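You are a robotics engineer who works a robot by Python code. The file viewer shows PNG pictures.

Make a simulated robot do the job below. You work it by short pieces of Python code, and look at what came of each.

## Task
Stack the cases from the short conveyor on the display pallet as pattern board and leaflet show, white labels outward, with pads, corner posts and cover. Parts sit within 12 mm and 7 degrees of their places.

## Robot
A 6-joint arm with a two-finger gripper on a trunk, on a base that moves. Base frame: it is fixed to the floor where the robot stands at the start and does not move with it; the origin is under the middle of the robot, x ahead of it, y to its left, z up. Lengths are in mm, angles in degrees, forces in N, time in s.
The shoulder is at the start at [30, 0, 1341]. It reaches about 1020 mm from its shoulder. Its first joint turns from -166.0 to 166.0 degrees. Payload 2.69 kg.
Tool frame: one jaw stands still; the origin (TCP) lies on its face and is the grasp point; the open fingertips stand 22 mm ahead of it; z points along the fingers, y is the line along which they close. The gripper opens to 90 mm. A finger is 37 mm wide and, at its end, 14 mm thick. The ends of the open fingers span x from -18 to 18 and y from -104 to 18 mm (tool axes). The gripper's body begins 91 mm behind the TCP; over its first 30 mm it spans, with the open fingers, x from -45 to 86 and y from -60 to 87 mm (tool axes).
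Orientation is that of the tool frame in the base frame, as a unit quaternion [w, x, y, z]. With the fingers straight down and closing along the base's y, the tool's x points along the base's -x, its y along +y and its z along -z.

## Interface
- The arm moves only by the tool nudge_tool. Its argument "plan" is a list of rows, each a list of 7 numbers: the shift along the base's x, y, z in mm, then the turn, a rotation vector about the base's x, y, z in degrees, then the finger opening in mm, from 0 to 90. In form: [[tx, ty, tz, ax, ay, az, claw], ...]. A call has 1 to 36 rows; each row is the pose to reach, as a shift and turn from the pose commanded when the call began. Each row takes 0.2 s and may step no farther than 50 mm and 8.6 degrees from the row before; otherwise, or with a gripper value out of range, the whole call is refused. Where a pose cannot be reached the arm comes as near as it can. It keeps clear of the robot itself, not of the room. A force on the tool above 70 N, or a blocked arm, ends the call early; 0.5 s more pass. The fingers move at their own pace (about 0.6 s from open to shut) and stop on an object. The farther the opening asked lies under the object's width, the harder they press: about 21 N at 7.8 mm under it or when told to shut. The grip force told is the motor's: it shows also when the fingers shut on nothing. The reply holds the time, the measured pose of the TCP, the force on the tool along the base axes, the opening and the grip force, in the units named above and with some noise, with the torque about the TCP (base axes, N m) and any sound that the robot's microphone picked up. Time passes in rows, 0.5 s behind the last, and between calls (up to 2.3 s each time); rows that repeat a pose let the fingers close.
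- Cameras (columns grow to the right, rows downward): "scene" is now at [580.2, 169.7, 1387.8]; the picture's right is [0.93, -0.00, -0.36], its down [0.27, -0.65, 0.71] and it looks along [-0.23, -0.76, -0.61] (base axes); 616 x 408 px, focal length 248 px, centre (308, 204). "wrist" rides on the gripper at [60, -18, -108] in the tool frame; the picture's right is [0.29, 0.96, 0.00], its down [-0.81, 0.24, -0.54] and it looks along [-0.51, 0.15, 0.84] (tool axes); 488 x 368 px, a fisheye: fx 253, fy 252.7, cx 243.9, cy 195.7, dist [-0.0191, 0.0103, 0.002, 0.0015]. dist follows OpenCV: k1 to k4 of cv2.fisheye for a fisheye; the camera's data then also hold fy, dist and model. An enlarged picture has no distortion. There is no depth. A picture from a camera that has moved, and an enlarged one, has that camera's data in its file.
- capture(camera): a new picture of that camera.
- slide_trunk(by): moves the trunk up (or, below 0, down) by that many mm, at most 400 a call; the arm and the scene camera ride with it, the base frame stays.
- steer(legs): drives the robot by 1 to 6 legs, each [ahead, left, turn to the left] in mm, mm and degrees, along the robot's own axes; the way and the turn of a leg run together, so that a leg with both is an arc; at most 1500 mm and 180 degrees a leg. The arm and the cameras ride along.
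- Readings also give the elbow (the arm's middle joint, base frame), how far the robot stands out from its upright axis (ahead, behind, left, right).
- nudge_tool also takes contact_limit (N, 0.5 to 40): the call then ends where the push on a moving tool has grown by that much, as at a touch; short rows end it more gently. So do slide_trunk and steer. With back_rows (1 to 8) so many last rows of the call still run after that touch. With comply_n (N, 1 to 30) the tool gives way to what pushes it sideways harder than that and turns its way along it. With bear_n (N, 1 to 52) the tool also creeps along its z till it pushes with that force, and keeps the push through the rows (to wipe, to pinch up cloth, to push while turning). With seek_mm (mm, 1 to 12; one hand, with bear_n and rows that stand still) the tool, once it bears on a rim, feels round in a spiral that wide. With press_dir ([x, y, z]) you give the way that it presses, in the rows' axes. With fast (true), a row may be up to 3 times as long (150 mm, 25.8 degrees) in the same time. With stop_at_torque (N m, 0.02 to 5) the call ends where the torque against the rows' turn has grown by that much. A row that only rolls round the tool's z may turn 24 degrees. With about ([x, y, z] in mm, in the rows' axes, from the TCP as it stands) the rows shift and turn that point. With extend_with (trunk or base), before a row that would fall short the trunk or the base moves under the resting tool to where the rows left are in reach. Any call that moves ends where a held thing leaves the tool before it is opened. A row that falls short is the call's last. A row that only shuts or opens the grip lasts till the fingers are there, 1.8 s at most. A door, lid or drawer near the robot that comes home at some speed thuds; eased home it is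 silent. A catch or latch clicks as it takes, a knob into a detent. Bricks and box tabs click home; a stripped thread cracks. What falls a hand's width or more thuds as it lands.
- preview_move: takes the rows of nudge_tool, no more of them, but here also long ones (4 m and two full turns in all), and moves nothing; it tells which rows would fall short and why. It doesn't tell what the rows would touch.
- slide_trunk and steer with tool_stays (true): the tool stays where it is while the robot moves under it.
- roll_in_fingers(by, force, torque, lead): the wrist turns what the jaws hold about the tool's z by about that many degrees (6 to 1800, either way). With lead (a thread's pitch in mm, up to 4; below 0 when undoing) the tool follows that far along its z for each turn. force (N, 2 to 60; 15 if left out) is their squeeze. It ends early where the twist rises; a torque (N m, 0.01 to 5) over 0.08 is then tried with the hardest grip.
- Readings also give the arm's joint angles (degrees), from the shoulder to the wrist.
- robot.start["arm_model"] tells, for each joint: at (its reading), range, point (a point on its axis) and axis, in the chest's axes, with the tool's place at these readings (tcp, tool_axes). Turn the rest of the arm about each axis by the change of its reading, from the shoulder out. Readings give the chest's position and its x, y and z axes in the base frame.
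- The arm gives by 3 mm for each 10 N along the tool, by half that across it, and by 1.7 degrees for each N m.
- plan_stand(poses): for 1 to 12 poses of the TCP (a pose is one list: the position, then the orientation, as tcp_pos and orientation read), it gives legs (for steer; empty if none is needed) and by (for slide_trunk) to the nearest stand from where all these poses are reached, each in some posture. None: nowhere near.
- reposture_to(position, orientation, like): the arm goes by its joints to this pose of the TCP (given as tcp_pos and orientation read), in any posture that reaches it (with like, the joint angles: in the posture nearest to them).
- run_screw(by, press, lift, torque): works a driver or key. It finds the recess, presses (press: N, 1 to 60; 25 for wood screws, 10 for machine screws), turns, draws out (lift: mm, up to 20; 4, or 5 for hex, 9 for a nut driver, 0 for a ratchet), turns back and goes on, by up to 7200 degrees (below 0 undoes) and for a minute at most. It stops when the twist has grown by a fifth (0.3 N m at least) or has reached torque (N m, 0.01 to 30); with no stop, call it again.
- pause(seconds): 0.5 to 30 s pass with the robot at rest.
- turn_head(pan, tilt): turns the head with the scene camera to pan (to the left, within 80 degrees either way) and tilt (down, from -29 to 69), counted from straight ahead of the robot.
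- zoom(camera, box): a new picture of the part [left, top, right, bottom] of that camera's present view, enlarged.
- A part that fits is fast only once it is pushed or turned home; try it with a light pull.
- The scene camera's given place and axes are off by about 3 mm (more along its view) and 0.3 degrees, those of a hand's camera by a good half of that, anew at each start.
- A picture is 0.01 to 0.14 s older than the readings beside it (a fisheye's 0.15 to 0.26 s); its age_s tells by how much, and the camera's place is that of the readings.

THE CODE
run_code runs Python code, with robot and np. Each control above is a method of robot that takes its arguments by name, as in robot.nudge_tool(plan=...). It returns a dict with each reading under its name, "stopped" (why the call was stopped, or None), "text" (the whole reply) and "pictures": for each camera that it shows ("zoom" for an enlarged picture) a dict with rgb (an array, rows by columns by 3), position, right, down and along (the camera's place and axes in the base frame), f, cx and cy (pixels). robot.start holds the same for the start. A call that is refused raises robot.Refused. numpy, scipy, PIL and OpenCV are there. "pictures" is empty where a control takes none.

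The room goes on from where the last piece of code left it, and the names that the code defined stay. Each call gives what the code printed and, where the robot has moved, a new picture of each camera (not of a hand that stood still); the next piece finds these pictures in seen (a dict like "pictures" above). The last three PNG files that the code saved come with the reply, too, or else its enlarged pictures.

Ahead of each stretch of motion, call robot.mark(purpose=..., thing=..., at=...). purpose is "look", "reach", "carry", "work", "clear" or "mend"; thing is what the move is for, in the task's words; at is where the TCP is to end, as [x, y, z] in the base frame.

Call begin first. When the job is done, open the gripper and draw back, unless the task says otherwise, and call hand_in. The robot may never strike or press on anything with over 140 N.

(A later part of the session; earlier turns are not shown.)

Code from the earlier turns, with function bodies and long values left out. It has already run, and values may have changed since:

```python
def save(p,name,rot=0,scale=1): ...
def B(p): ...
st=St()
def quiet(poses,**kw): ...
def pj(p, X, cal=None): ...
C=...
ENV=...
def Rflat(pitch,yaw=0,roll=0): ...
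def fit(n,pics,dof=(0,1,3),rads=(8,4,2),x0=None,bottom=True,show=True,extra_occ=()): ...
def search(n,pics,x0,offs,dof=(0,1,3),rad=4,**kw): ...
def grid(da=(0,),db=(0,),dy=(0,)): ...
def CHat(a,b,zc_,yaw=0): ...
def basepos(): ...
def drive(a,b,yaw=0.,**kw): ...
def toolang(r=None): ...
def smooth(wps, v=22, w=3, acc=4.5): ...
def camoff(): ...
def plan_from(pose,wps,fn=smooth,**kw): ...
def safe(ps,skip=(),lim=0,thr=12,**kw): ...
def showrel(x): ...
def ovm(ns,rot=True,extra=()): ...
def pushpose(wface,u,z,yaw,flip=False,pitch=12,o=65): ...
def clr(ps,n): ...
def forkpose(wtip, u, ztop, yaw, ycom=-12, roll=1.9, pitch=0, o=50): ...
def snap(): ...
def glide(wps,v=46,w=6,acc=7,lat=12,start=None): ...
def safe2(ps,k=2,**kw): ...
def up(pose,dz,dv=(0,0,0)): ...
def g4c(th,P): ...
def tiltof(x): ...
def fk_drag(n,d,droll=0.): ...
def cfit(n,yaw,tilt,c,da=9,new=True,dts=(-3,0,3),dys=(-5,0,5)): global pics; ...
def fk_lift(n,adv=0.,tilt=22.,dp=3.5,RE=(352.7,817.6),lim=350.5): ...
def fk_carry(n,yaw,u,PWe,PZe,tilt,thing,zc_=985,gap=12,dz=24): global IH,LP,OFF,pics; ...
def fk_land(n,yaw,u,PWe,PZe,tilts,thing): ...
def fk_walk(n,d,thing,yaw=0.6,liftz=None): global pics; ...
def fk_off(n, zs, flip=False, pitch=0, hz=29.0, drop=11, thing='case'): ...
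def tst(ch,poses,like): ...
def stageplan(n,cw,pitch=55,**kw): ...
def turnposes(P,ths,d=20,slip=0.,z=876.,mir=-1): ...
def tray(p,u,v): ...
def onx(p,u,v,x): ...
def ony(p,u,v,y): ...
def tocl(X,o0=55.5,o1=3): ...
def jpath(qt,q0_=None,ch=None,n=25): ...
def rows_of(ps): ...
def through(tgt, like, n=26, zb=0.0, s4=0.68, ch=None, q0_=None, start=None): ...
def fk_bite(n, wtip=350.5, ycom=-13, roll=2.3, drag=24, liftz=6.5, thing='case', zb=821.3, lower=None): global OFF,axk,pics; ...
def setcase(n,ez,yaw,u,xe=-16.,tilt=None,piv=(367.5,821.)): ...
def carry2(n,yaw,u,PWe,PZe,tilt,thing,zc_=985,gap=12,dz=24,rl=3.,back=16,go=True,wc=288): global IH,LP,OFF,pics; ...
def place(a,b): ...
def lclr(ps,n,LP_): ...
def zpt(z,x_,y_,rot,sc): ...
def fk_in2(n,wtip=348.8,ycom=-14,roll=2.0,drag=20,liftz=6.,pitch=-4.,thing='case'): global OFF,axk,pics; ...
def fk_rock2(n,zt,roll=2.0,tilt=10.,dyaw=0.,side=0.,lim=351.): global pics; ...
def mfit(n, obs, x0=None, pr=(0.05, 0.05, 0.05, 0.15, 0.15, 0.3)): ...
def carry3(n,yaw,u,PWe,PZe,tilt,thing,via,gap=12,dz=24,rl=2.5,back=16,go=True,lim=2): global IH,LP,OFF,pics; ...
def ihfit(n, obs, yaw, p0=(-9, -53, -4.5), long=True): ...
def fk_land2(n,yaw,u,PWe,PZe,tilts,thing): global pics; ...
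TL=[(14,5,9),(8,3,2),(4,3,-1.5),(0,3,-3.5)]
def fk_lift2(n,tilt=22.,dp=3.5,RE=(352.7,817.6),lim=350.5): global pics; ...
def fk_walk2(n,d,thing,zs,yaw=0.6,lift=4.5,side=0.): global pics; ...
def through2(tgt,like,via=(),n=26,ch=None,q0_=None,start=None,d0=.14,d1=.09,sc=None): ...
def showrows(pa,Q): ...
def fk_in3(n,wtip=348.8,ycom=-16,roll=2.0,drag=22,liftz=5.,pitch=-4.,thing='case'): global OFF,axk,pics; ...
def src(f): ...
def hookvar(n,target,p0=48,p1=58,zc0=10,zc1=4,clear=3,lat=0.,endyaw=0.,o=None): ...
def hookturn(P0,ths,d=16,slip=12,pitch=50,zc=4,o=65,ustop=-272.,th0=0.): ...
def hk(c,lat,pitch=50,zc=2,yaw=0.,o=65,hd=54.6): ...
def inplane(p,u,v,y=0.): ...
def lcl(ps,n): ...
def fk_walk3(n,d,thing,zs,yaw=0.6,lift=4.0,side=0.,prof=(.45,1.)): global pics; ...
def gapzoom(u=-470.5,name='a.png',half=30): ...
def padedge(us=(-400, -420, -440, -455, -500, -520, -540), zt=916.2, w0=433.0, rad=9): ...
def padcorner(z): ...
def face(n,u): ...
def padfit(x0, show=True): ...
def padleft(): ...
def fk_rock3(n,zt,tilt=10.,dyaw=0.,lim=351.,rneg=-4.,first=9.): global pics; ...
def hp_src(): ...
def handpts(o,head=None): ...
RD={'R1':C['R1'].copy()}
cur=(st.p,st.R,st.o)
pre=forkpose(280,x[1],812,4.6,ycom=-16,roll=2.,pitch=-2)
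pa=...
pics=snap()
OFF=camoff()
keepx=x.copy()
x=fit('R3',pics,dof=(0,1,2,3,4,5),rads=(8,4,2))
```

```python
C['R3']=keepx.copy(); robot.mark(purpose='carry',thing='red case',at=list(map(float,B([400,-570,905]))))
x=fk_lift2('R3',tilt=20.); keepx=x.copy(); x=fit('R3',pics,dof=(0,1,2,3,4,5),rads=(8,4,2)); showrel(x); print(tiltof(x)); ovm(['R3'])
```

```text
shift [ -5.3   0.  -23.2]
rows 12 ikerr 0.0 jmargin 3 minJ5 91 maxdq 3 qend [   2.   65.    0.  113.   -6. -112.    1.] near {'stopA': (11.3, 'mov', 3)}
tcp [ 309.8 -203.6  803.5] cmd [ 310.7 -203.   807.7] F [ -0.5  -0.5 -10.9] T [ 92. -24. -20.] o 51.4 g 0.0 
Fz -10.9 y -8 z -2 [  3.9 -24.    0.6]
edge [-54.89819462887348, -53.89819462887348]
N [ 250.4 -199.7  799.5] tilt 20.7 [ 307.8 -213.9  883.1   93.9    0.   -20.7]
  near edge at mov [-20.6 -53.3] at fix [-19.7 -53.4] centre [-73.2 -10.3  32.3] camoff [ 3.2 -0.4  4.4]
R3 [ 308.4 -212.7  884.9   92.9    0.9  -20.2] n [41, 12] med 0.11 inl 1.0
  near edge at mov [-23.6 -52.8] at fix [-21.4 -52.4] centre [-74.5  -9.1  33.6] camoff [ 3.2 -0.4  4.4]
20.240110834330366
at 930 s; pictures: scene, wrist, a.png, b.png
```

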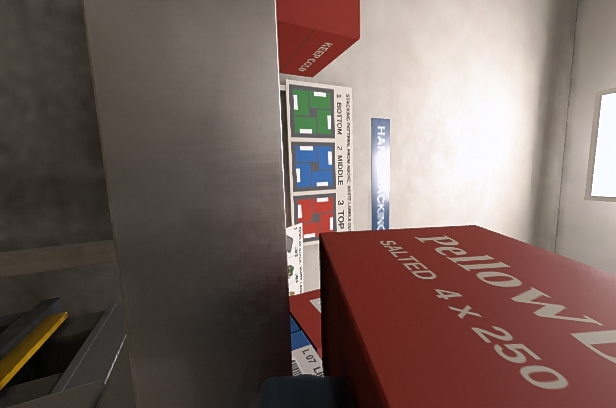

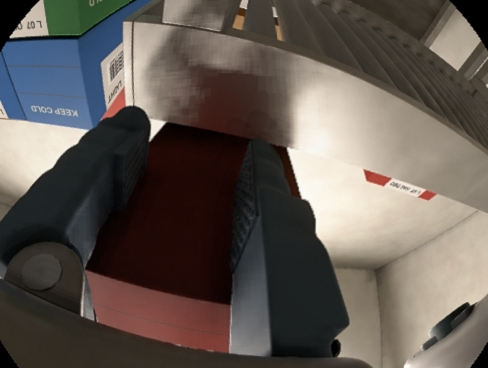

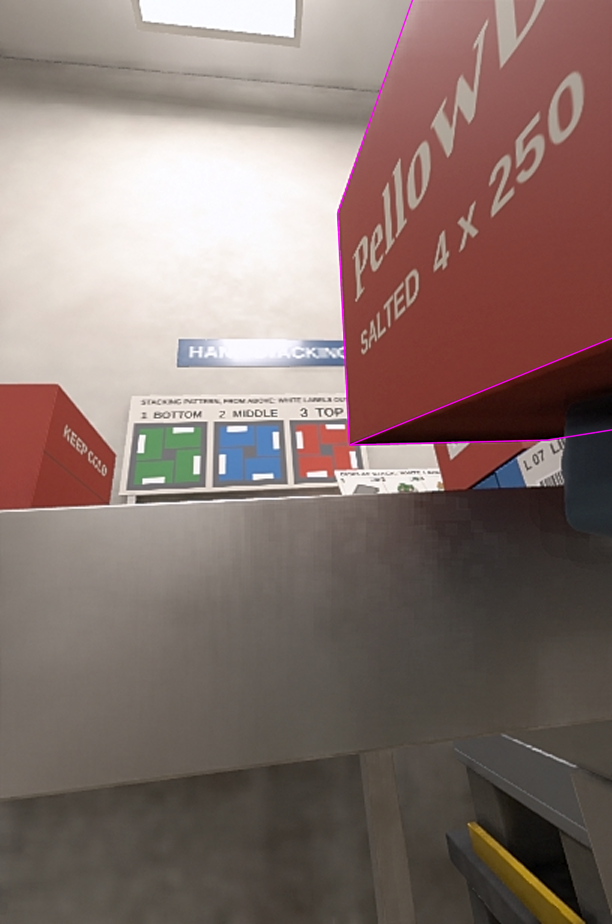

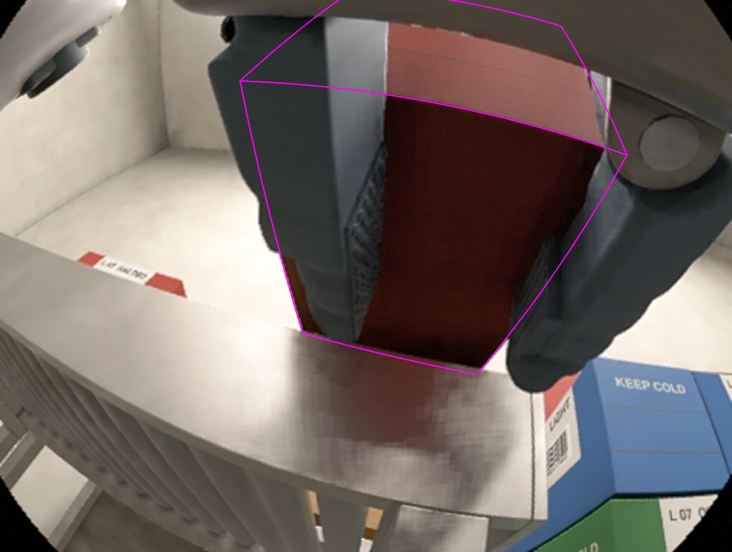

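```python
via=[(308,-240,895),(312,-380,940),(330,-520,945),(360,3,935)]
pa=carry3('R3',90.6,-582,432,916.5,20,'red case',via,go=False,back=4)
for k in ['stopA','B4','pad2','posts']: print(k,clr(pa,k)); print('  load',lcl(pa,k))
```

```text
[ 395.7 -569.6  909.3]
rows 18 ikerr 0.0 jmargin 3 minJ5 83 maxdq 6 qend [ 35.  65.   0.  78. -34. -83.  24.] near {'conv': (12.4, 'mov', 0), 'stopA': (15.3, 'mov', 3), 'pad2': (13.3, 'fix', 17), 'B2': (8.3, 'fix', 17)}
stopA [18, 18, 18, 21, 39, 59, 73, 91, 91, 93, 111, 135, 156, 171, 176, 175, 174, 173]
  load [15.0, 21.8, 33.2, 53.5, 76.8, 93.7, 110.9, 122.8, 138.0, 161.2, 191.1, 221.5, 245.1, 260.4, 263.4, 258.7, 254.7, 253.2]
B4 [134, 134, 133, 130, 118, 104, 95, 94, 93, 92, 90, 87, 91, 97, 97, 88, 80, 77]
  load [98.6, 97.2, 93.8, 85.3, 71.1, 60.9, 64.2, 75.3, 80.9, 85.1, 86.9, 88.1, 84.8, 85.6, 82.5, 73.2, 66.0, 63.6]
pad2 [174, 169, 162, 152, 134, 117, 106, 103, 100, 97, 92, 83, 69, 53, 35, 22, 17, 16]
  load [113.3, 110.3, 102.9, 93.0, 77.8, 65.7, 65.6, 74.9, 79.3, 80.4, 80.8, 79.7, 72.5, 61.0, 50.2, 38.3, 27.9, 24.5]
posts [436, 435, 433, 425, 407, 381, 346, 305, 262, 219, 176, 135, 101, 76, 64, 62, 64, 65]
  load [433.6, 432.2, 428.6, 418.2, 396.8, 370.2, 334.8, 293.4, 250.8, 207.7, 164.8, 124.3, 91.9, 68.8, 59.7, 60.3, 62.5, 63.5]
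at 930 s; pictures: none, as the robot has not moved
```

```python
x=carry3('R3',90.6,-582,432,916.5,20,'red case',via,back=4); print(tiltof(x),OFF)
old=C['B2'].copy(); fit('B2',pics,dof=(0,1,2,3),rads=(6,3,2)); C['B2']=old
ovm(['R3','B2','B4'],extra=[ENV['pad2']])
q=pj(pics[1],np.array([[433,-632,915.]]))[0]; zc=robot.zoom(camera='wrist',box=[int(q[0]-30),int(q[1]-30),int(q[0]+30),int(q[1]+30)])['pictures']['zoom']; save(zc,'c.png',rot=180,scale=1.2)
```

```text
[ 395.7 -569.6  909.3]
rows 15 ikerr 0.0 jmargin 6 minJ5 83 maxdq 6 qend [ 35.  65.   0.  78. -34. -83.  24.] near {'pad2': (13.3, 'fix', 14), 'B2': (8.3, 'fix', 14)}
tcp [ 395.2 -570.7  904.3] cmd [ 395.7 -569.6  909.3] F [  0.1  -0.2 -11.5] T [145. -35.  30.] o 50.7 g 0.6 
Fz -11.5 y -13 z -3 [  1.1 -23.8   2.1]
R3 [ 392.  -583.8  984.5   90.2   -0.8  -19.7] n [41, 11] med 0.07 inl 1.0
  near edge at mov [-23.9 -55.7] at fix [-21.6 -54.2] centre [-74.7  -9.9  31.5] camoff [2.9 1.3 5.4]
19.72767360795355 [2.9 1.3 5.4]
B2 [ 487.8 -557.7  853.     1.     0.     0. ] n [12, 47] med 0.07 inl 0.95
at 934 s; pictures: scene, wrist, a.png, b.png, c.png
```

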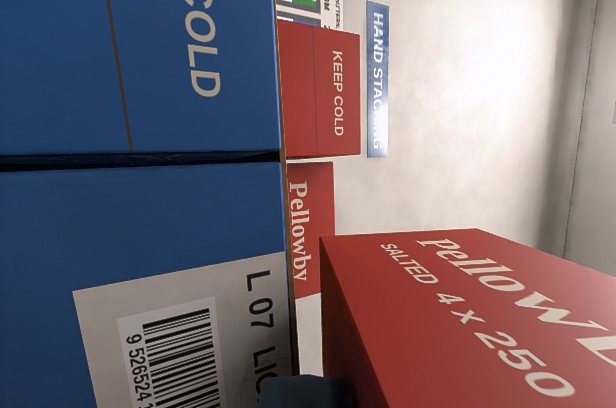

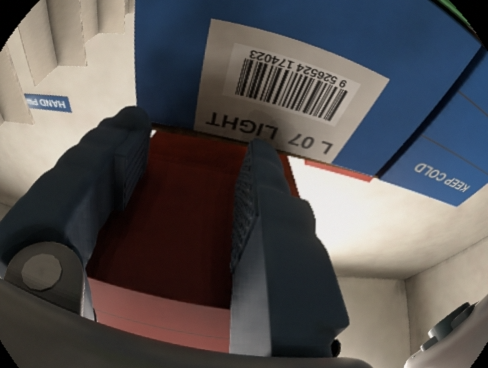

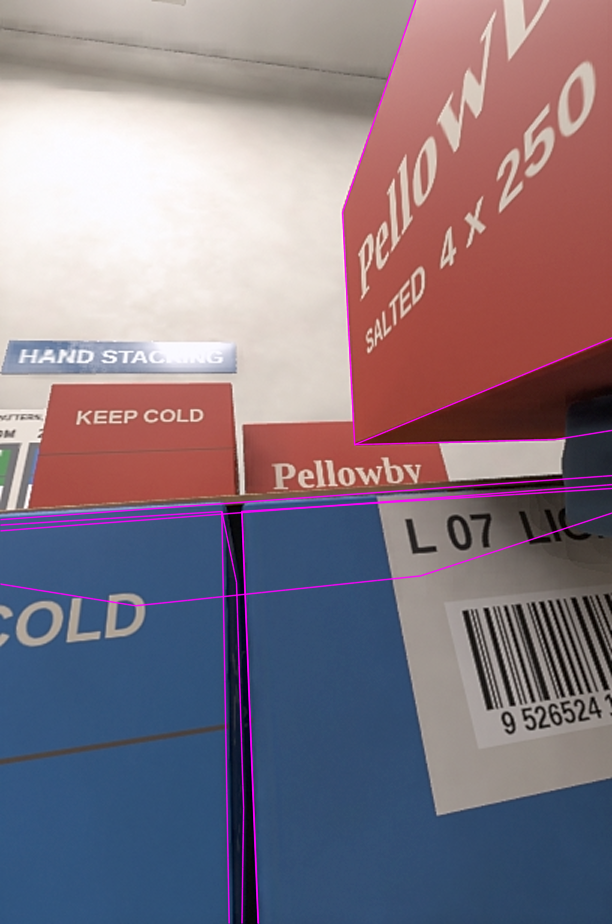

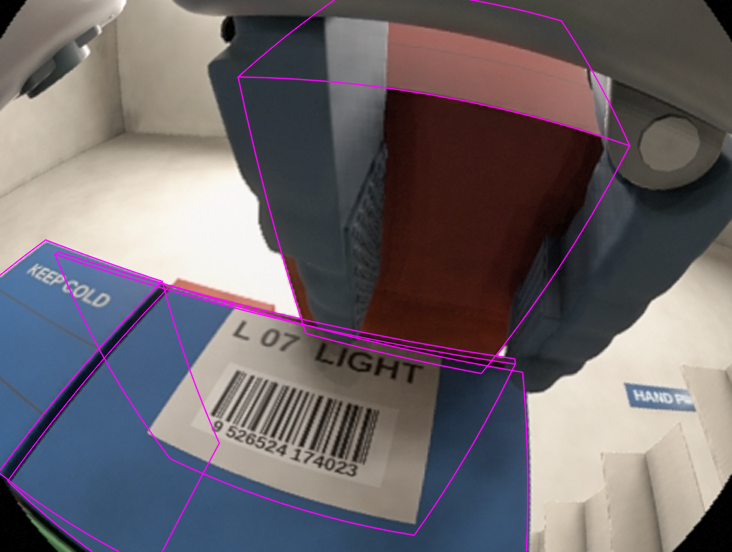

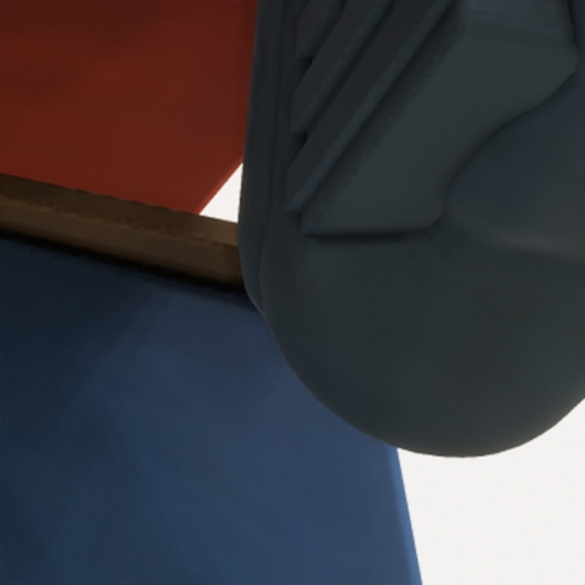

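```python
OFF=np.array([2.0,1.5,2.8])
x=fk_land2('R3',90.6,-582,431.5,917.,TL,'red case'); keepx=x.copy()
x=fit('R3',pics,dof=(0,1,2,3,4,5),rads=(6,3,2)); showrel(x); print(tiltof(x),'cw',x[0]+58*np.sin(np.radians(tiltof(x)))); ovm(['R3','B2'],extra=[ENV['pad2']])
```

```text
rows 11 ikerr 0.0 jmargin 33 minJ5 62 maxdq 2 qend [ 35.  56.   0.  82. -44. -62.  29.] near {'pad2': (3.6, 'mov', 10), 'B2': (1.5, 'fix', 5)}
tcp [ 404.8 -570.9  896.8] cmd [ 405.6 -569.   898.3] F [-0.8 -0.1 -1.8] T [-58. -70.  30.] o 50.6 g 0.1 
Fz -1.8 y 32 z -39 [ 2.2 -4.1  1.8]
edge [-60.5311751394448, -59.2811751394448]
N [ 343.3 -565.8  912.1] tilt 3.4 [ 422.2 -582.   975.1   90.6    0.    -3.4]
  near edge at mov [-21.8 -60.5] at fix [-19.7 -58.6] centre [-77.4 -10.6  23.9] camoff [2.1 0.7 1.8]
R3 [ 421.6 -581.6  976.    90.9   -0.    -4.2] n [23, 4] med 0.03 inl 1.0
  near edge at mov [-21.7 -60. ] at fix [-19.6 -58.4] centre [-78.4 -10.1  23.4] camoff [2.1 0.7 1.8]
4.149909322909983 cw 425.82513058506254
at 936 s; pictures: scene, wrist, a.png, b.png
```

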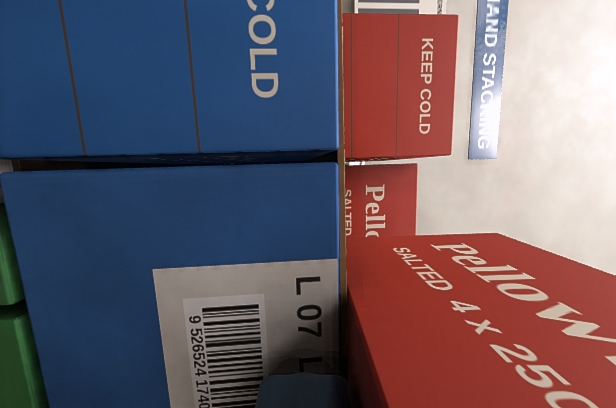

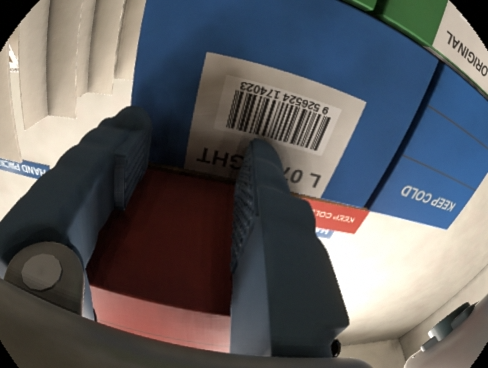

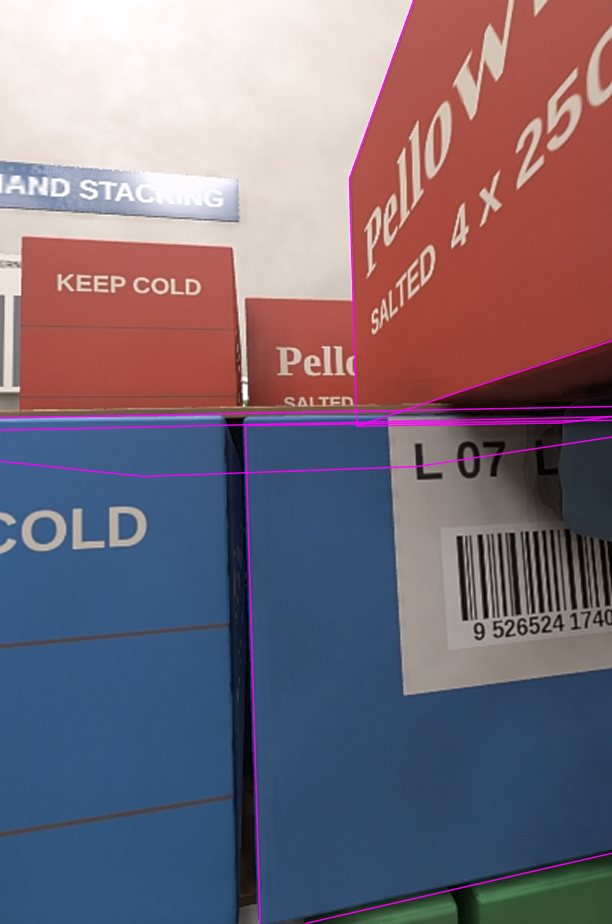

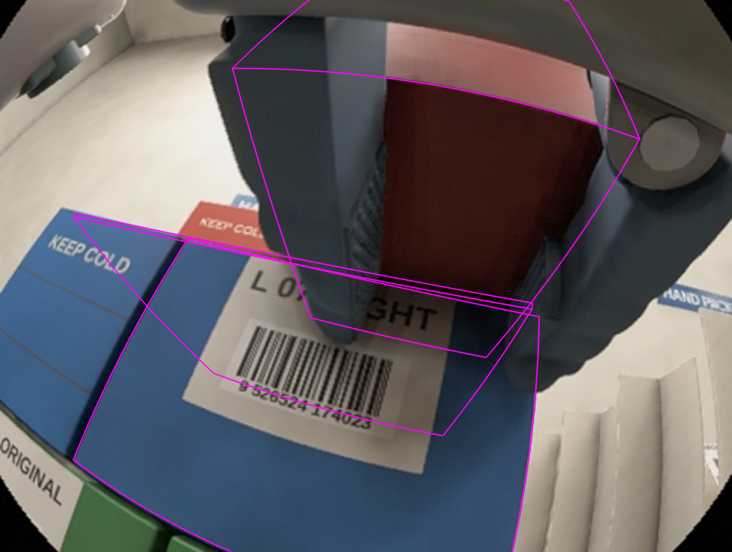

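```python
x=fk_walk2('R3',42,'red case',917.,yaw=0.6); keepx=x.copy()
x=fit('R3',pics,dof=(0,1,2,3,4,5),rads=(6,3,2)); showrel(x); print(tiltof(x),'cw',x[0]+58*np.sin(np.radians(tiltof(x)))); ovm(['R3','B2'],extra=[ENV['pad2']])
```

```text
tcp [ 361.4 -569.7  895.7] cmd [ 361.3 -569.5  896.1] F [ 0.2  0.6 -1.5] T [-38. -59. -30.] o 50.6 g 0.0 
Fz -1.5 y 25 z -39 [-21.780513026406176, -20.280513026406176] expected -16.430513026406175
tcp [ 403.8 -568.7  905.8] cmd [ 403.8 -569.   909.7] F [-2.2 -0.7 -6.6] T [126. 121.  30.] o 50.6 g 0.1 
Fz -6.6 y -19 z 18 [2.1 0.2 2.4]
N [ 382.7 -564.3  924.2] tilt -1.4 [ 466.6 -581.6  980.5   90.9    0.     1.4]
  near edge at mov [-19.5 -19.8] at fix [-17.  -18.4] centre [-74.2 -11.2  64.7] camoff [2.5 0.9 2.8]
R3 [ 467.7 -582.1  981.5   91.6    0.5    1.6] n [34, 23] med 0.1 inl 0.95
  near edge at mov [-21.2 -18.4] at fix [-18.1 -17.8] centre [-75.3 -11.7  65.7] camoff [2.5 0.9 2.8]
-1.5500431336679557 cw 466.08433544906904
at 941 s; pictures: scene, wrist, a.png, b.png
```

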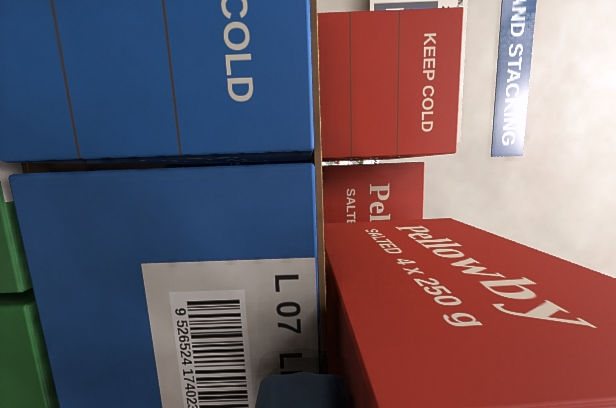

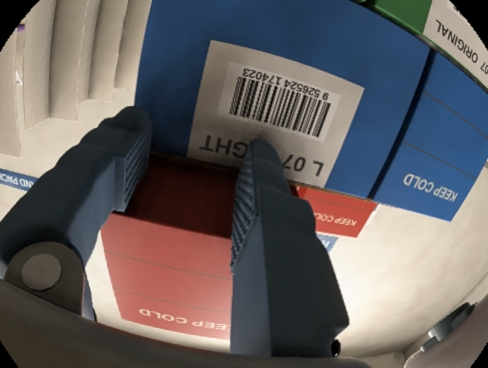

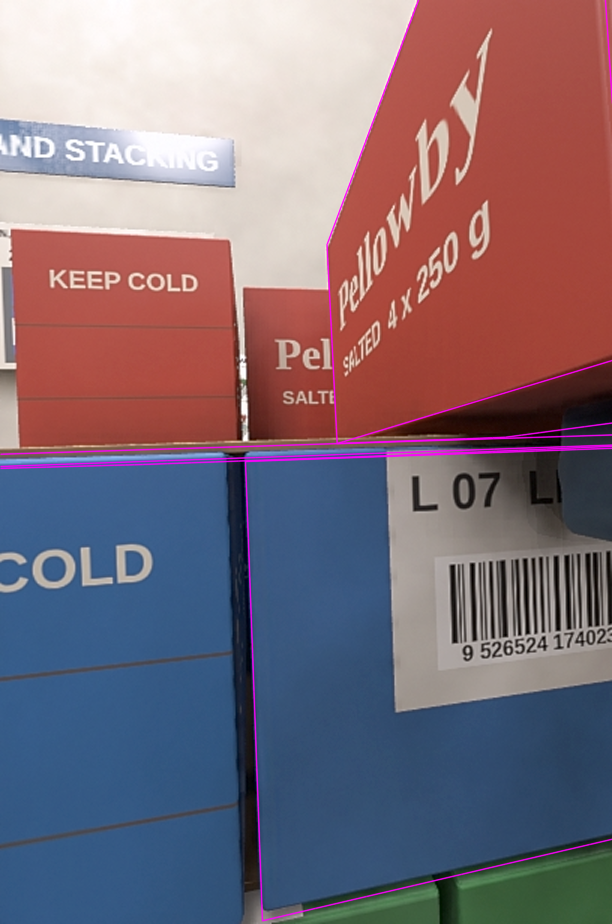

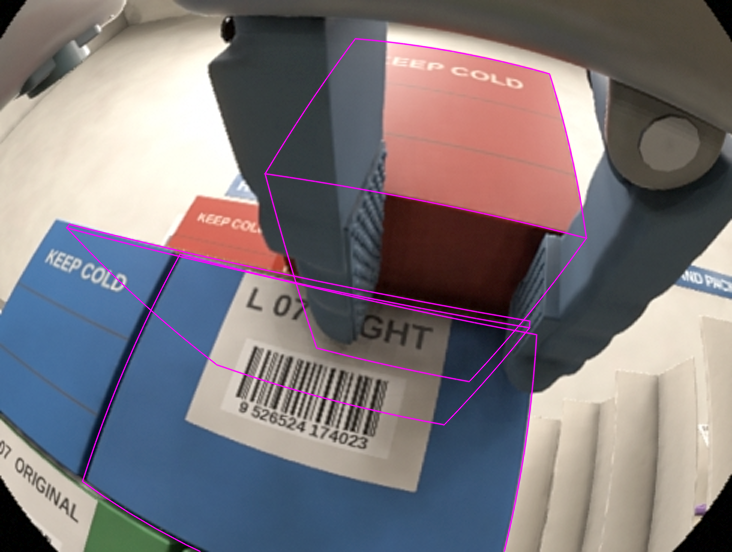

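```python
OFF=np.array([2.,1.,1.5]); nf,y0=fk_off('R3',917.,pitch=0,hz=33,drop=11,thing='red case')
pics=snap(); OFF=camoff(); x=fit('R3',pics,dof=(0,1,2,3),rads=(6,3,2)); print(OFF)
assert abs(x[0]-466)<6 and abs(x[1]+582)<5
uf=x[1]-82.25*np.sin(np.radians(x[3]-90)); print(uf)
pa=smooth([pushpose(face('R3',uf),uf,950,x[3]-90,pitch=0),pushpose(421,uf+(-583.6-uf)*1.3,950,0.6,pitch=0)],v=10,w=2,acc=4); safe(pa,skip=('R3',),thr=12)
robot.mark(purpose='work',thing='push the red case to its place',at=list(map(float,pa[-1][0]))); r=quiet(pa)
pics=snap(); OFF=camoff(); print(OFF); x=search('R3',pics,np.array([502,-583,975.3,90.6,0,0]),grid((-3,0,3),(-2,0,2),(-2,0,2)),dof=(0,1,2,3)); ovm(['R3','B2','R2','R1'],extra=[ENV['pad2']])
```

```text
tcp [ 350.6 -549.8  951. ] cmd [ 350.9 -550.9  951.5] F [0.5 0.  0.1] T [  3. -14.  30.] o 65.2 g 0.1 
R3 [ 463.8 -581.6  975.8   91.4    0.     0. ] n [55, 31] med 0.14 inl 1.0
[ 2.4 -0.1  0.2]
-583.6158573011081
rows 8 ikerr 0.0 jmargin 52 minJ5 58 maxdq 1 qend [ 36.  50.   0.  84. -54. -58.  36.] near {}
tcp [ 396.3 -552.1  948.2] cmd [ 398.  -550.6  950.2] F [-6.1  0.7 -0.2] T [-32. -86. -20.] o 65.2 g 0.1 
[3.7 1.9 1.2]
R3 [ 501.7 -584.2  975.4   90.6    0.     0. ] n [61, 30] med 0.17 inl 0.99
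at 946 s; pictures: scene, wrist, a.png, b.png
```

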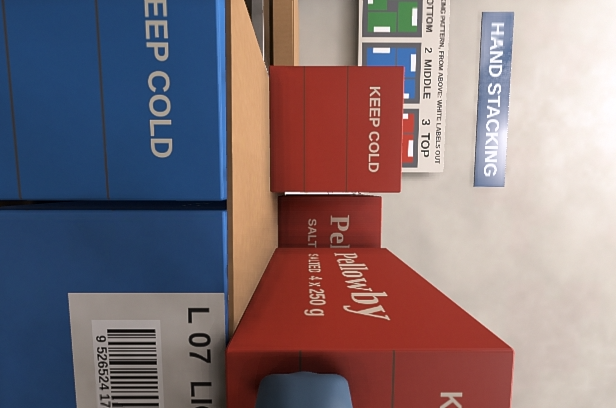

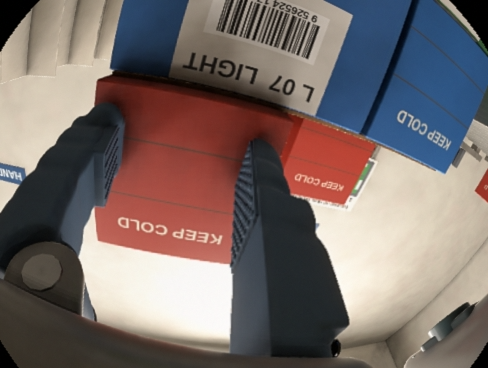

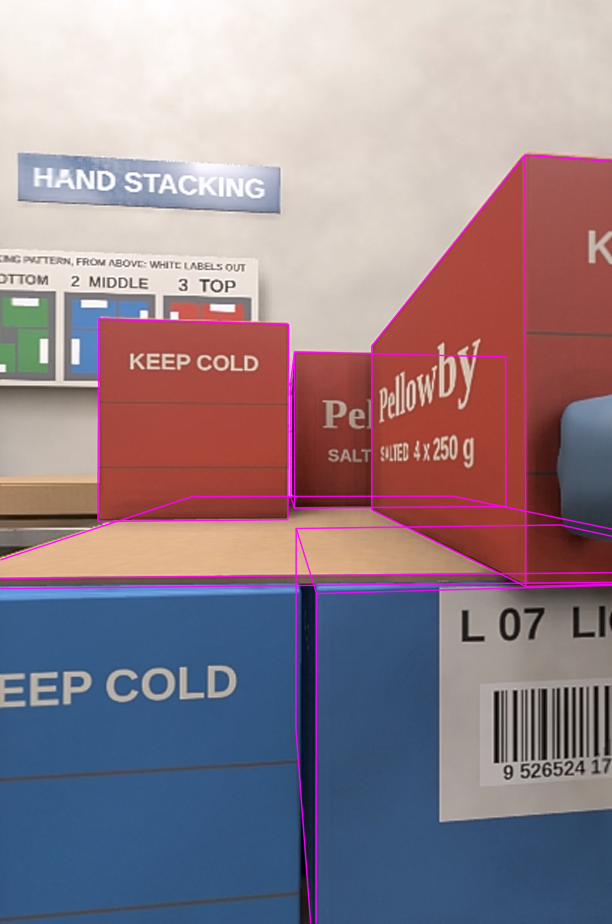

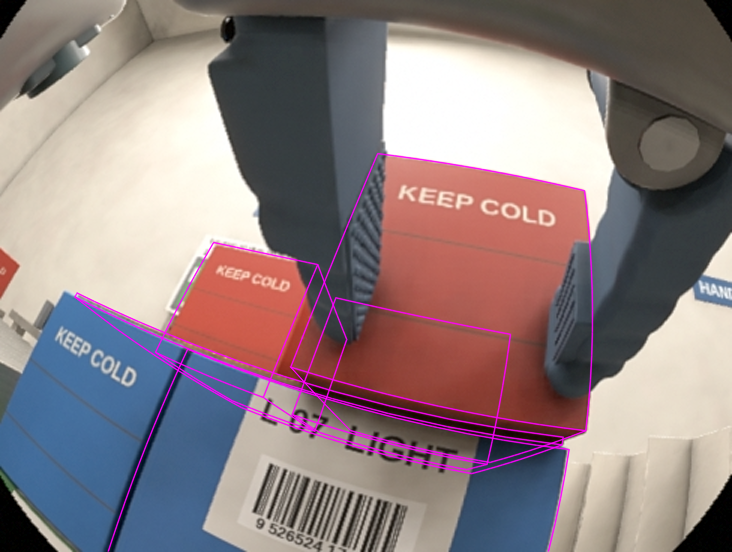

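```python
cur=(st.p,st.R,st.o); pa=smooth([up(cur,0,[12.8,1.5,0])],v=6,acc=4); r=quiet(pa)
pics=snap(); OFF=camoff(); print(OFF); x=search('R3',pics,np.array([514,-583.5,975.3,90.6,0,0]),grid((-3,0,3),(-2,0,2),(-2,0,2)),dof=(0,1,2,3)); RD['R3']=x.copy()
for n in ['R1','R2']:
    old=C[n].copy(); fit(n,pics,dof=(0,1,3),rads=(4,2)); C[n]=old
OFF=np.array([1.5,.8,.5]); C['R4'][2]=876.7; print(C['R4'])
a,m=hookvar('R4',[380,104],p0=42,p1=45,zc0=6,zc1=3,clear=5)
K={'hov':a[0],'a':a[1],'m':m[-1],'pre':forkpose(314,104,812,3.8,ycom=3,roll=3.8),'lift':(B([311,116,800]),Rflat(-26.5,3,1),50),'mid':(B([380,-190,985]),Rflat(-23,2,4),50),'mid2':(B([360,-190,960]),Rflat(-23,2,4),50),'dl':(B([392,-430,905]),Rflat(-23,2,2),50)}
for s in [(-270,-198),(-290,-198),(-310,-198),(-290,-150),(-310,-120)]:
    ch=CHat(s[0],s[1],946,-1.6); print(s,tst(ch,{k:K[k] for k in ['hov','a','m']},[[-25,55,0,60,125,-35,-115]]),tst(ch,{k:K[k] for k in ['pre','lift','mid','mid2','dl']},[[-20,55,0,110,20,-90,0]]))
```

```text
tcp [ 408.3 -549.6  949.1] cmd [ 410.8 -549.1  950.2] F [-5.1 -0.4  0.7] T [ -60.  -92. -110.] o 65.5 g 0.3 
[3.5 0.6 0.6]
R3 [ 514.6 -582.   976.3   90.3    0.     0. ] n [61, 26] med 0.08 inl 1.0
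R1 [ 627.  -413.2  974.9  -88.9    0.     0. ] n [46, 24] med 0.19 inl 0.88
R2 [ 652.2 -557.3  975.1  179.9    0.     0. ] n [14] med 0.19 inl 0.76
[514.  103.8 876.7   1.1   0.    0. ]
(-270, -198) hov:[-29, 53, 46, 152, -40, -141] a:[-29, 54, 49, 149, -36, -137] m:[-34, 35, 83, 133, -30, -114] pre:[-45, 52, 124, 40, -87, 1] lift:[-44, 68, 108, 38, -113, -2] mid:[-2, 37, 130, -2, -100, 4] mid2:[-2, 40, 132, -2, -105, 4] dl:[28, 52, 113, -30, -100, 10]
(-290, -198) hov:[-28, 58, 36, 155, -44, -145] a:[-28, 58, 41, 152, -39, -142] m:[-33, 37, 79, 136, -31, -118] pre:[-44, 52, 122, 38, -85, 0] lift:[-42, 68, 106, 36, -111, -3] mid:[-2, 38, 126, -2, -97, 4] mid2:[-2, 41, 129, -2, -103, 4] dl:[27, 53, 110, -29, -98, 11]
(-310, -198) hov:[-27, 70, 13, 159, -54, -152] a:[-27, 65, 27, 156, -45, -147] m:[-32, 40, 75, 139, -31, -122] pre:[-42, 53, 119, 37, -84, -1] lift:[-40, 69, 103, 34, -110, -4] mid:[-2, 40, 123, -2, -95, 5] mid2:[-2, 42, 125, -2, -100, 4] dl:[26, 54, 107, -27, -96, 11]
(-290, -150) hov:[-25, 52, 47, 155, -37, -146] a:[-25, 53, 50, 153, -33, -143] m:[-30, 34, 85, 135, -26, -119] pre:[-38, 52, 127, 33, -89, 3] lift:[-37, 68, 111, 32, -115, 0] mid:[5, 38, 126, -8, -97, 6] mid2:[5, 41, 128, -8, -102, 6] dl:[32, 55, 105, -33, -96, 13]
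(-310, -120) hov:[-22, 54, 43, 159, -38, -151] a:[-22, 55, 47, 157, -34, -149] m:[-26, 35, 84, 139, -25, -125] pre:[-33, 52, 127, 28, -89, 3] lift:[-33, 68, 111, 28, -115, 0] mid:[8, 40, 121, -11, -95, 8] mid2:[9, 42, 124, -11, -100, 7] dl:[33, 57, 99, -34, -93, 16]
at 947 s; pictures: scene, wrist
```

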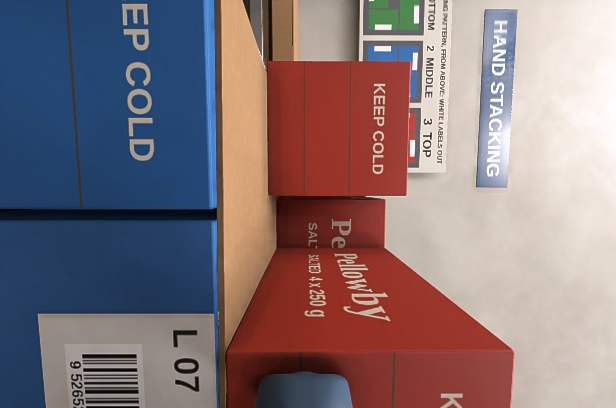

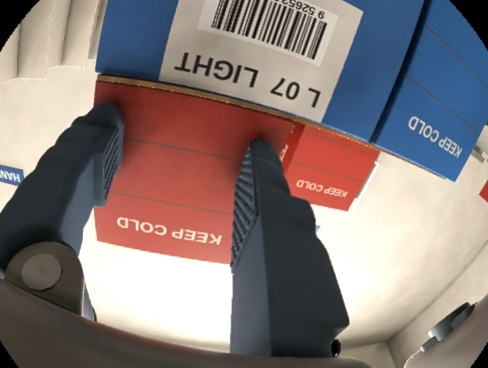

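```python
cur=(st.p,st.R,st.o)
tg=(B([400,138,1022]),Rflat(20,2.9),65)
pa=glide([up(cur,3,[-45,0,0]),(B([335,-440,975]),Rflat(0,5),65),(B([335,-200,1000]),Rflat(2,4),65),(B([362,20,1018]),Rflat(10,3),65),tg],v=46,acc=8,lat=14)
safe2(pa,1,thr=25,lim=4)
robot.mark(purpose='reach',thing='last red case on the conveyor',at=list(map(float,a[1][0]))); r=quiet(pa); print(r['joint angles'])
r=drive(-285,-203,yaw=basepos()[2])
pics=snap(); OFF=camoff(); print(OFF); x=search('R4',pics,C['R4'],grid((-6,-3,0,3,6),(-4,0,4),(-2,0,2)),dof=(0,1,3)); ovm(['R4'],rot=False)
```

```text
rows 22 ikerr 0.0 jmargin 25 minJ5 28 maxdq 11 qend [-33.  36.   0.  84.  77. -28. -65.] near {'pad2': (19.5, 'mov', 0), 'B2': (24.1, 'mov', 0), 'R3': (10.8, 'mov', 0)}
tcp [ 400.1  137.9 1020.4] cmd [ 400.  138. 1022.] F [-0.2  0.1 -0.1] T [  6. -28. -10.] o 65.1 g 0.0 
[-32.9, 34.5, 0.0, 85.5, 75.6, -27.7, -63.3]
base [-284.9 -200.7   -1.3] tcp [ 488.4  133.9 1022.1] F [-0.3  0.5  1. ] 
[1.  0.4 0.2]
R4 [516.8 101.6 876.7   0.9   0.    0. ] n [43, 36] med 0.19 inl 0.96
at 954 s; pictures: scene, wrist, a.png, b.png
```

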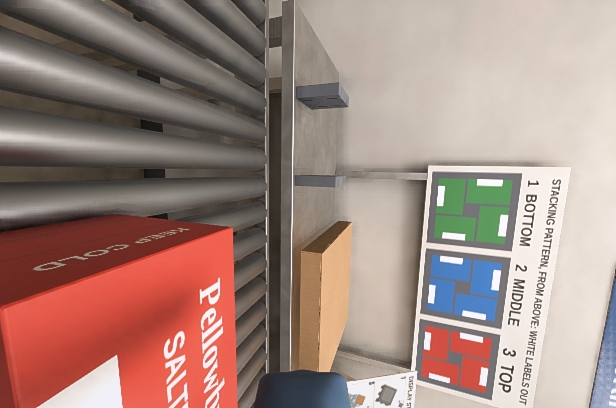

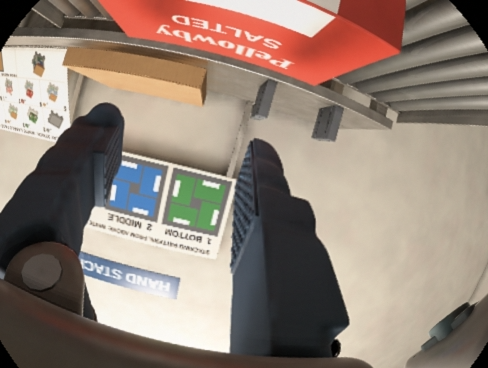

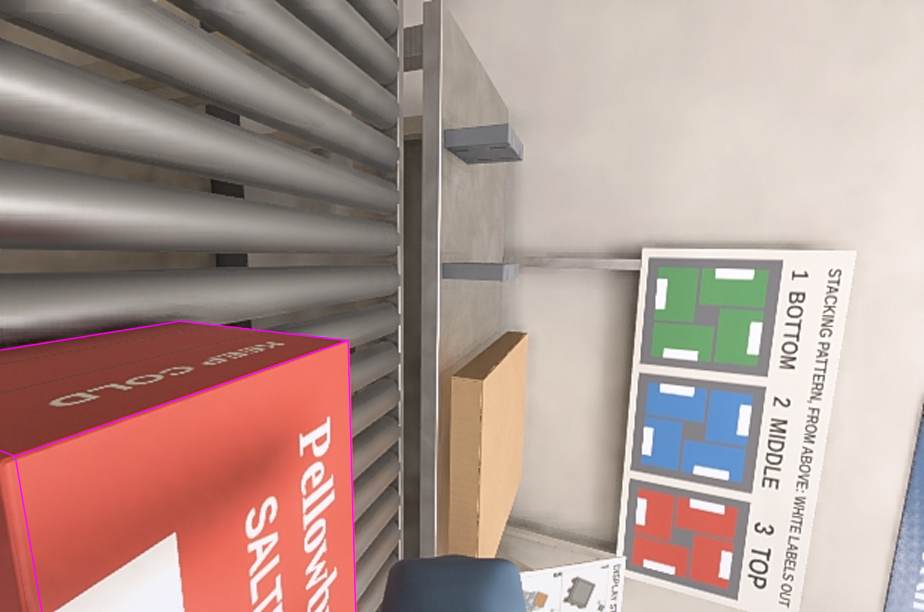

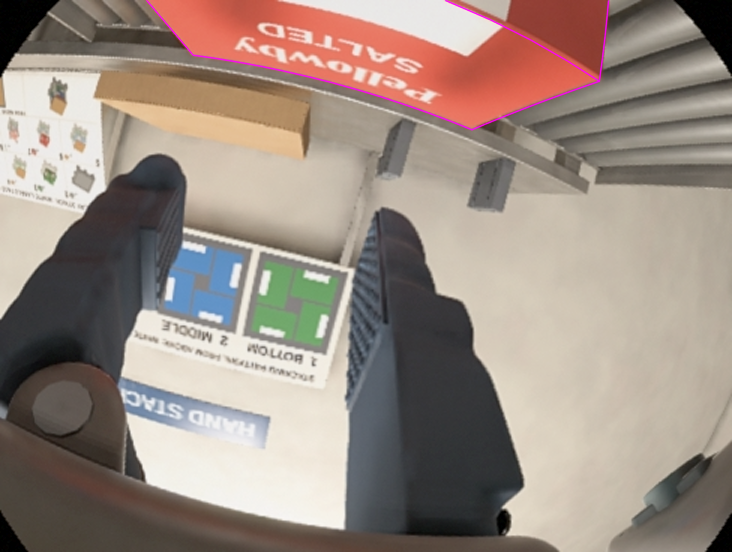

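```python
C['R4'][0]=516.
a,m=hookvar('R4',[381,103],p0=42,p1=46,zc0=6,zc1=3,clear=5.5)
pa=glide([up(a[0],8,[-12,0,0]),a[1]],v=24,w=4,acc=6); pb=plan_from(pa[-1],m,v=18,w=3)
safe(pa+pb,skip=('R4',),thr=15); c_=clr(pa,'R4'); print(c_); assert min(c_)>=2
r=quiet(pa); print(r['joint angles']); assert not r['stopped'] and np.linalg.norm(r['force'])<5
robot.mark(purpose='work',thing='draw the red case to the front rail',at=list(map(float,pb[-1][0]))); r=quiet(pb)
pics=snap(); x=search('R4',pics,np.array([383,103,877.5,0.5,0,0]),grid((-6,-3,0,3,6),(-4,0,4),(-2,0,2)),dof=(0,1,2,3,4,5)); print(tiltof(x),'cw',x[0]+58*np.sin(np.radians(tiltof(x)))); ovm(['R4'],rot=False)
```

```text
rows 25 ikerr 0.0 jmargin 11 minJ5 25 maxdq 16 qend [ -33.   37.    0.   80.  138.  -31. -120.] near {}
[62, 61, 59, 56, 51, 44, 36, 30, 24, 16, 8, 5, 3]
tcp [581.8 135.9 950.9] cmd [582.3 135.9 951.5] F [-0.6 -0.8 -0.1] T [ 19.  11. -50.] o 65.1 g 0.1 
[-27.4, 55.2, 0.0, 45.7, 151.1, -36.8, -139.9]
tcp [445.3 135.5 950.9] cmd [443.  136.4 948.8] F [7.  0.3 7. ] T [-22. -34. 150.] o 65.1 g 0.0 
R4 [383.7 102.4 878.4   0.9  -1.2  -0.4] n [29, 26] med 0.09 inl 0.98
1.1821055356981696 cw 384.9389828199328
at 960 s; pictures: scene, wrist, a.png, b.png
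```

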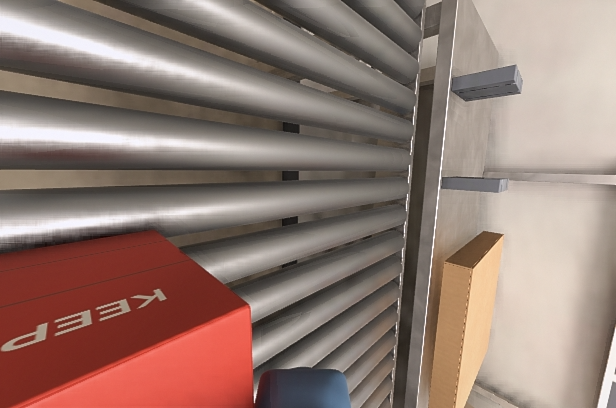

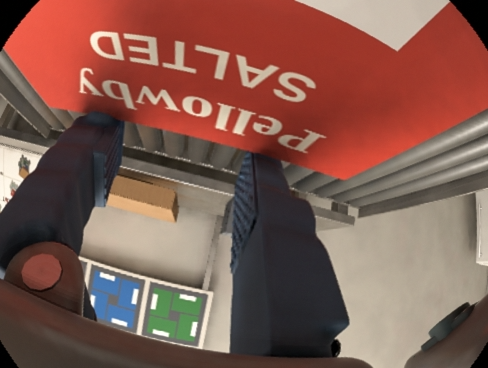

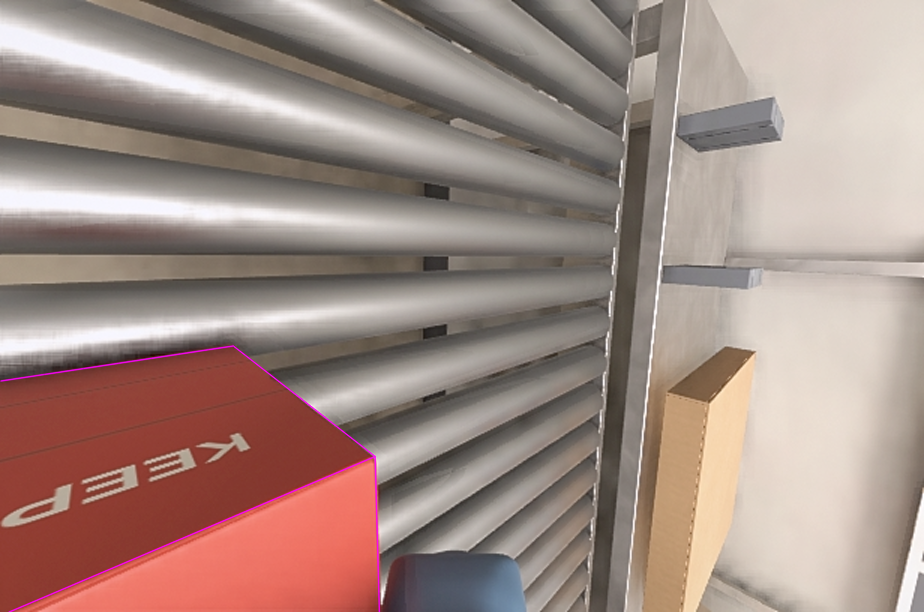

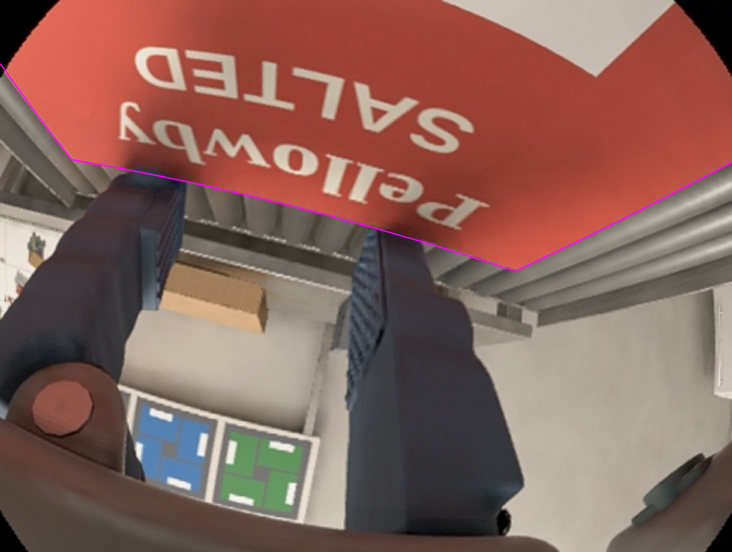

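```python
cur=(st.p,st.R,st.o); c2=up(cur,0,[-7.5,0,0])
p0=smooth([c2],v=4,acc=3); p1=plan_from(p0[-1],[up(c2,6,[12,0,0])],v=7,acc=5)
C['R4']=np.array([377.4,102.4,877.5,0.7,0,0]); OFF=np.array([1.6,0.5,0.5])
pre=forkpose(308,102.4,812,3.6,ycom=-13,roll=2.3)
p2=glide([up(c2,42,[0,0,0]),(B([340,130,990]),Rflat(30,3),60),(B([268,122,940]),Rflat(14,3.3,1),54),(B([255,117,850]),Rflat(4,3.5,2),50),up(pre,3,[-18,0,0]),pre],start=p1[-1],v=40,w=6,acc=8)
c_=clr(p1+p2,'R4'); print(c_); safe(p0+p1+p2,skip=('R4',),thr=20); assert min(c_[3:])>=6
r=quiet(p0); robot.mark(purpose='reach',thing='red case at the rail',at=list(map(float,pre[0]))); r=quiet(p1+p2); print(r['joint angles'])
pics=snap(); OFF=camoff(); print(OFF,toolang())
x=search('R4',pics,C['R4']+[0,0,2,0,0,0],grid((-6,-3,0,3),(-4,0,4),(-2,0,2)),dof=(0,1,2,3)); ovm(['R4'])
```

```text
[-2, 1, 5, 6, 8, 15, 21, 26, 25, 25, 25, 26, 26, 17, 24, 30, 32, 37, 42, 44, 41, 37, 30, 20, 16]
rows 29 ikerr 0.0 jmargin 19 minJ5 28 maxdq 20 qend [-45.  52.   0. 121.  41. -85.  -2.] near {}
tcp [436.6 135.8 951.9] cmd [435.5 136.4 948.8] F [ 5.9 -1.4  7.1] T [-17.  11. 130.] o 65.1 g 0.0 
tcp [285.2 111.8 792.7] cmd [285.5 112.4 795.7] F [-1.1 -0.2 -0.2] T [-33. -14.   0.] o 49.5 g 0.1 
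[-45.6, 51.9, 0.0, 122.4, 40.7, -85.6, -1.2]
[1.7 1.  1.7] [4.  0.2 2.2]
R4 [377.5 102.4 879.    1.7   0.    0. ] n [64, 26] med 0.18 inl 1.0
at 967 s; pictures: scene, wrist, a.png, b.png
```

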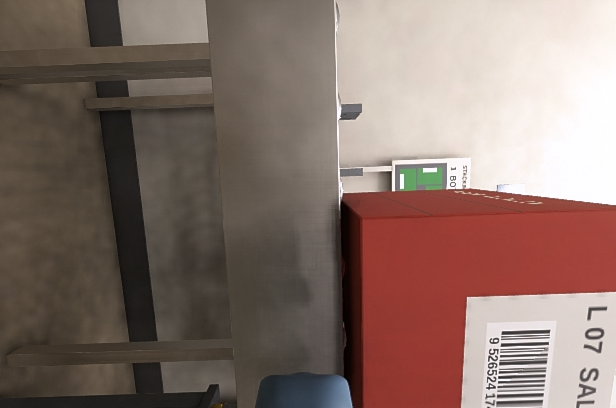

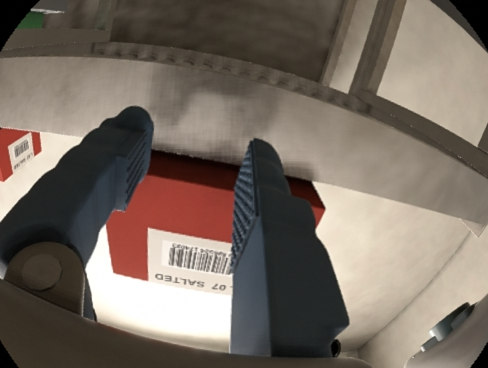

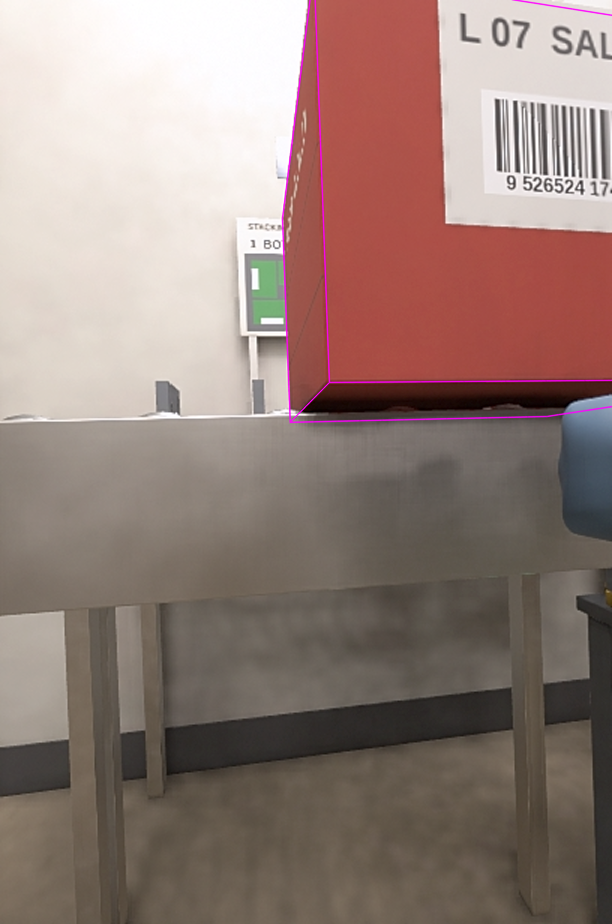

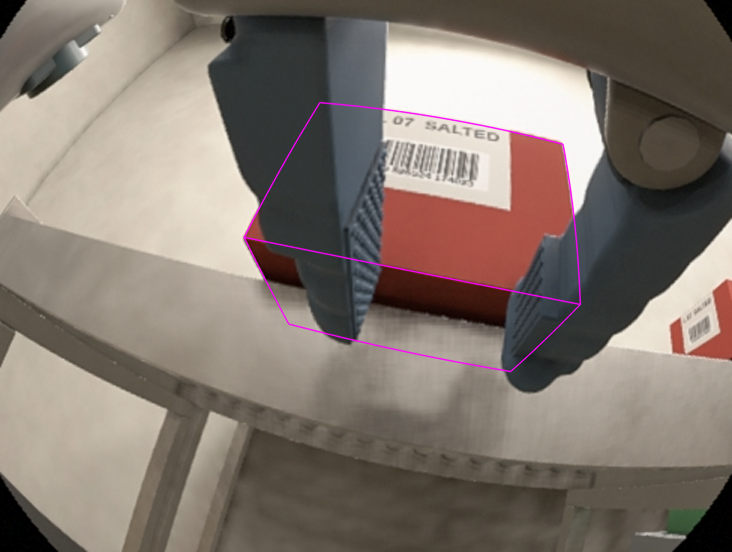

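```python
x=fk_in2('R4',wtip=349.8,ycom=-13,roll=2.3,drag=32,liftz=4.4,pitch=0,thing='red case'); ovm(['R4'])
```

```text
tcp [327.8 111.9 797.5] cmd [327.5 112.1 799.2] F [ 0.3 -0.3  0.1] T [-5. -8.  0.] o 49.5 g 0.0 
tcp [295.4 111.2 808.3] cmd [295.1 111.1 810.1] F [ 1.3  0.8 -5.7] T [368. 106. 110.] o 48.9 g 0.1 
Fz -5.7 y -65 z 19 [4.7 0.2 2.8]
R4 [360.7  92.2 881.4 -13.    2.2   0.2] n [37, 37] med 0.19 inl 1.0
  near edge at mov [-18.9  -4.2] at fix [-15.9  15.9] centre [-73.6 -21.   65.5] camoff [ 1.8 -0.4  0.9]
bottom centre w 358.6
at 971 s; pictures: scene, wrist, a.png, b.png
```

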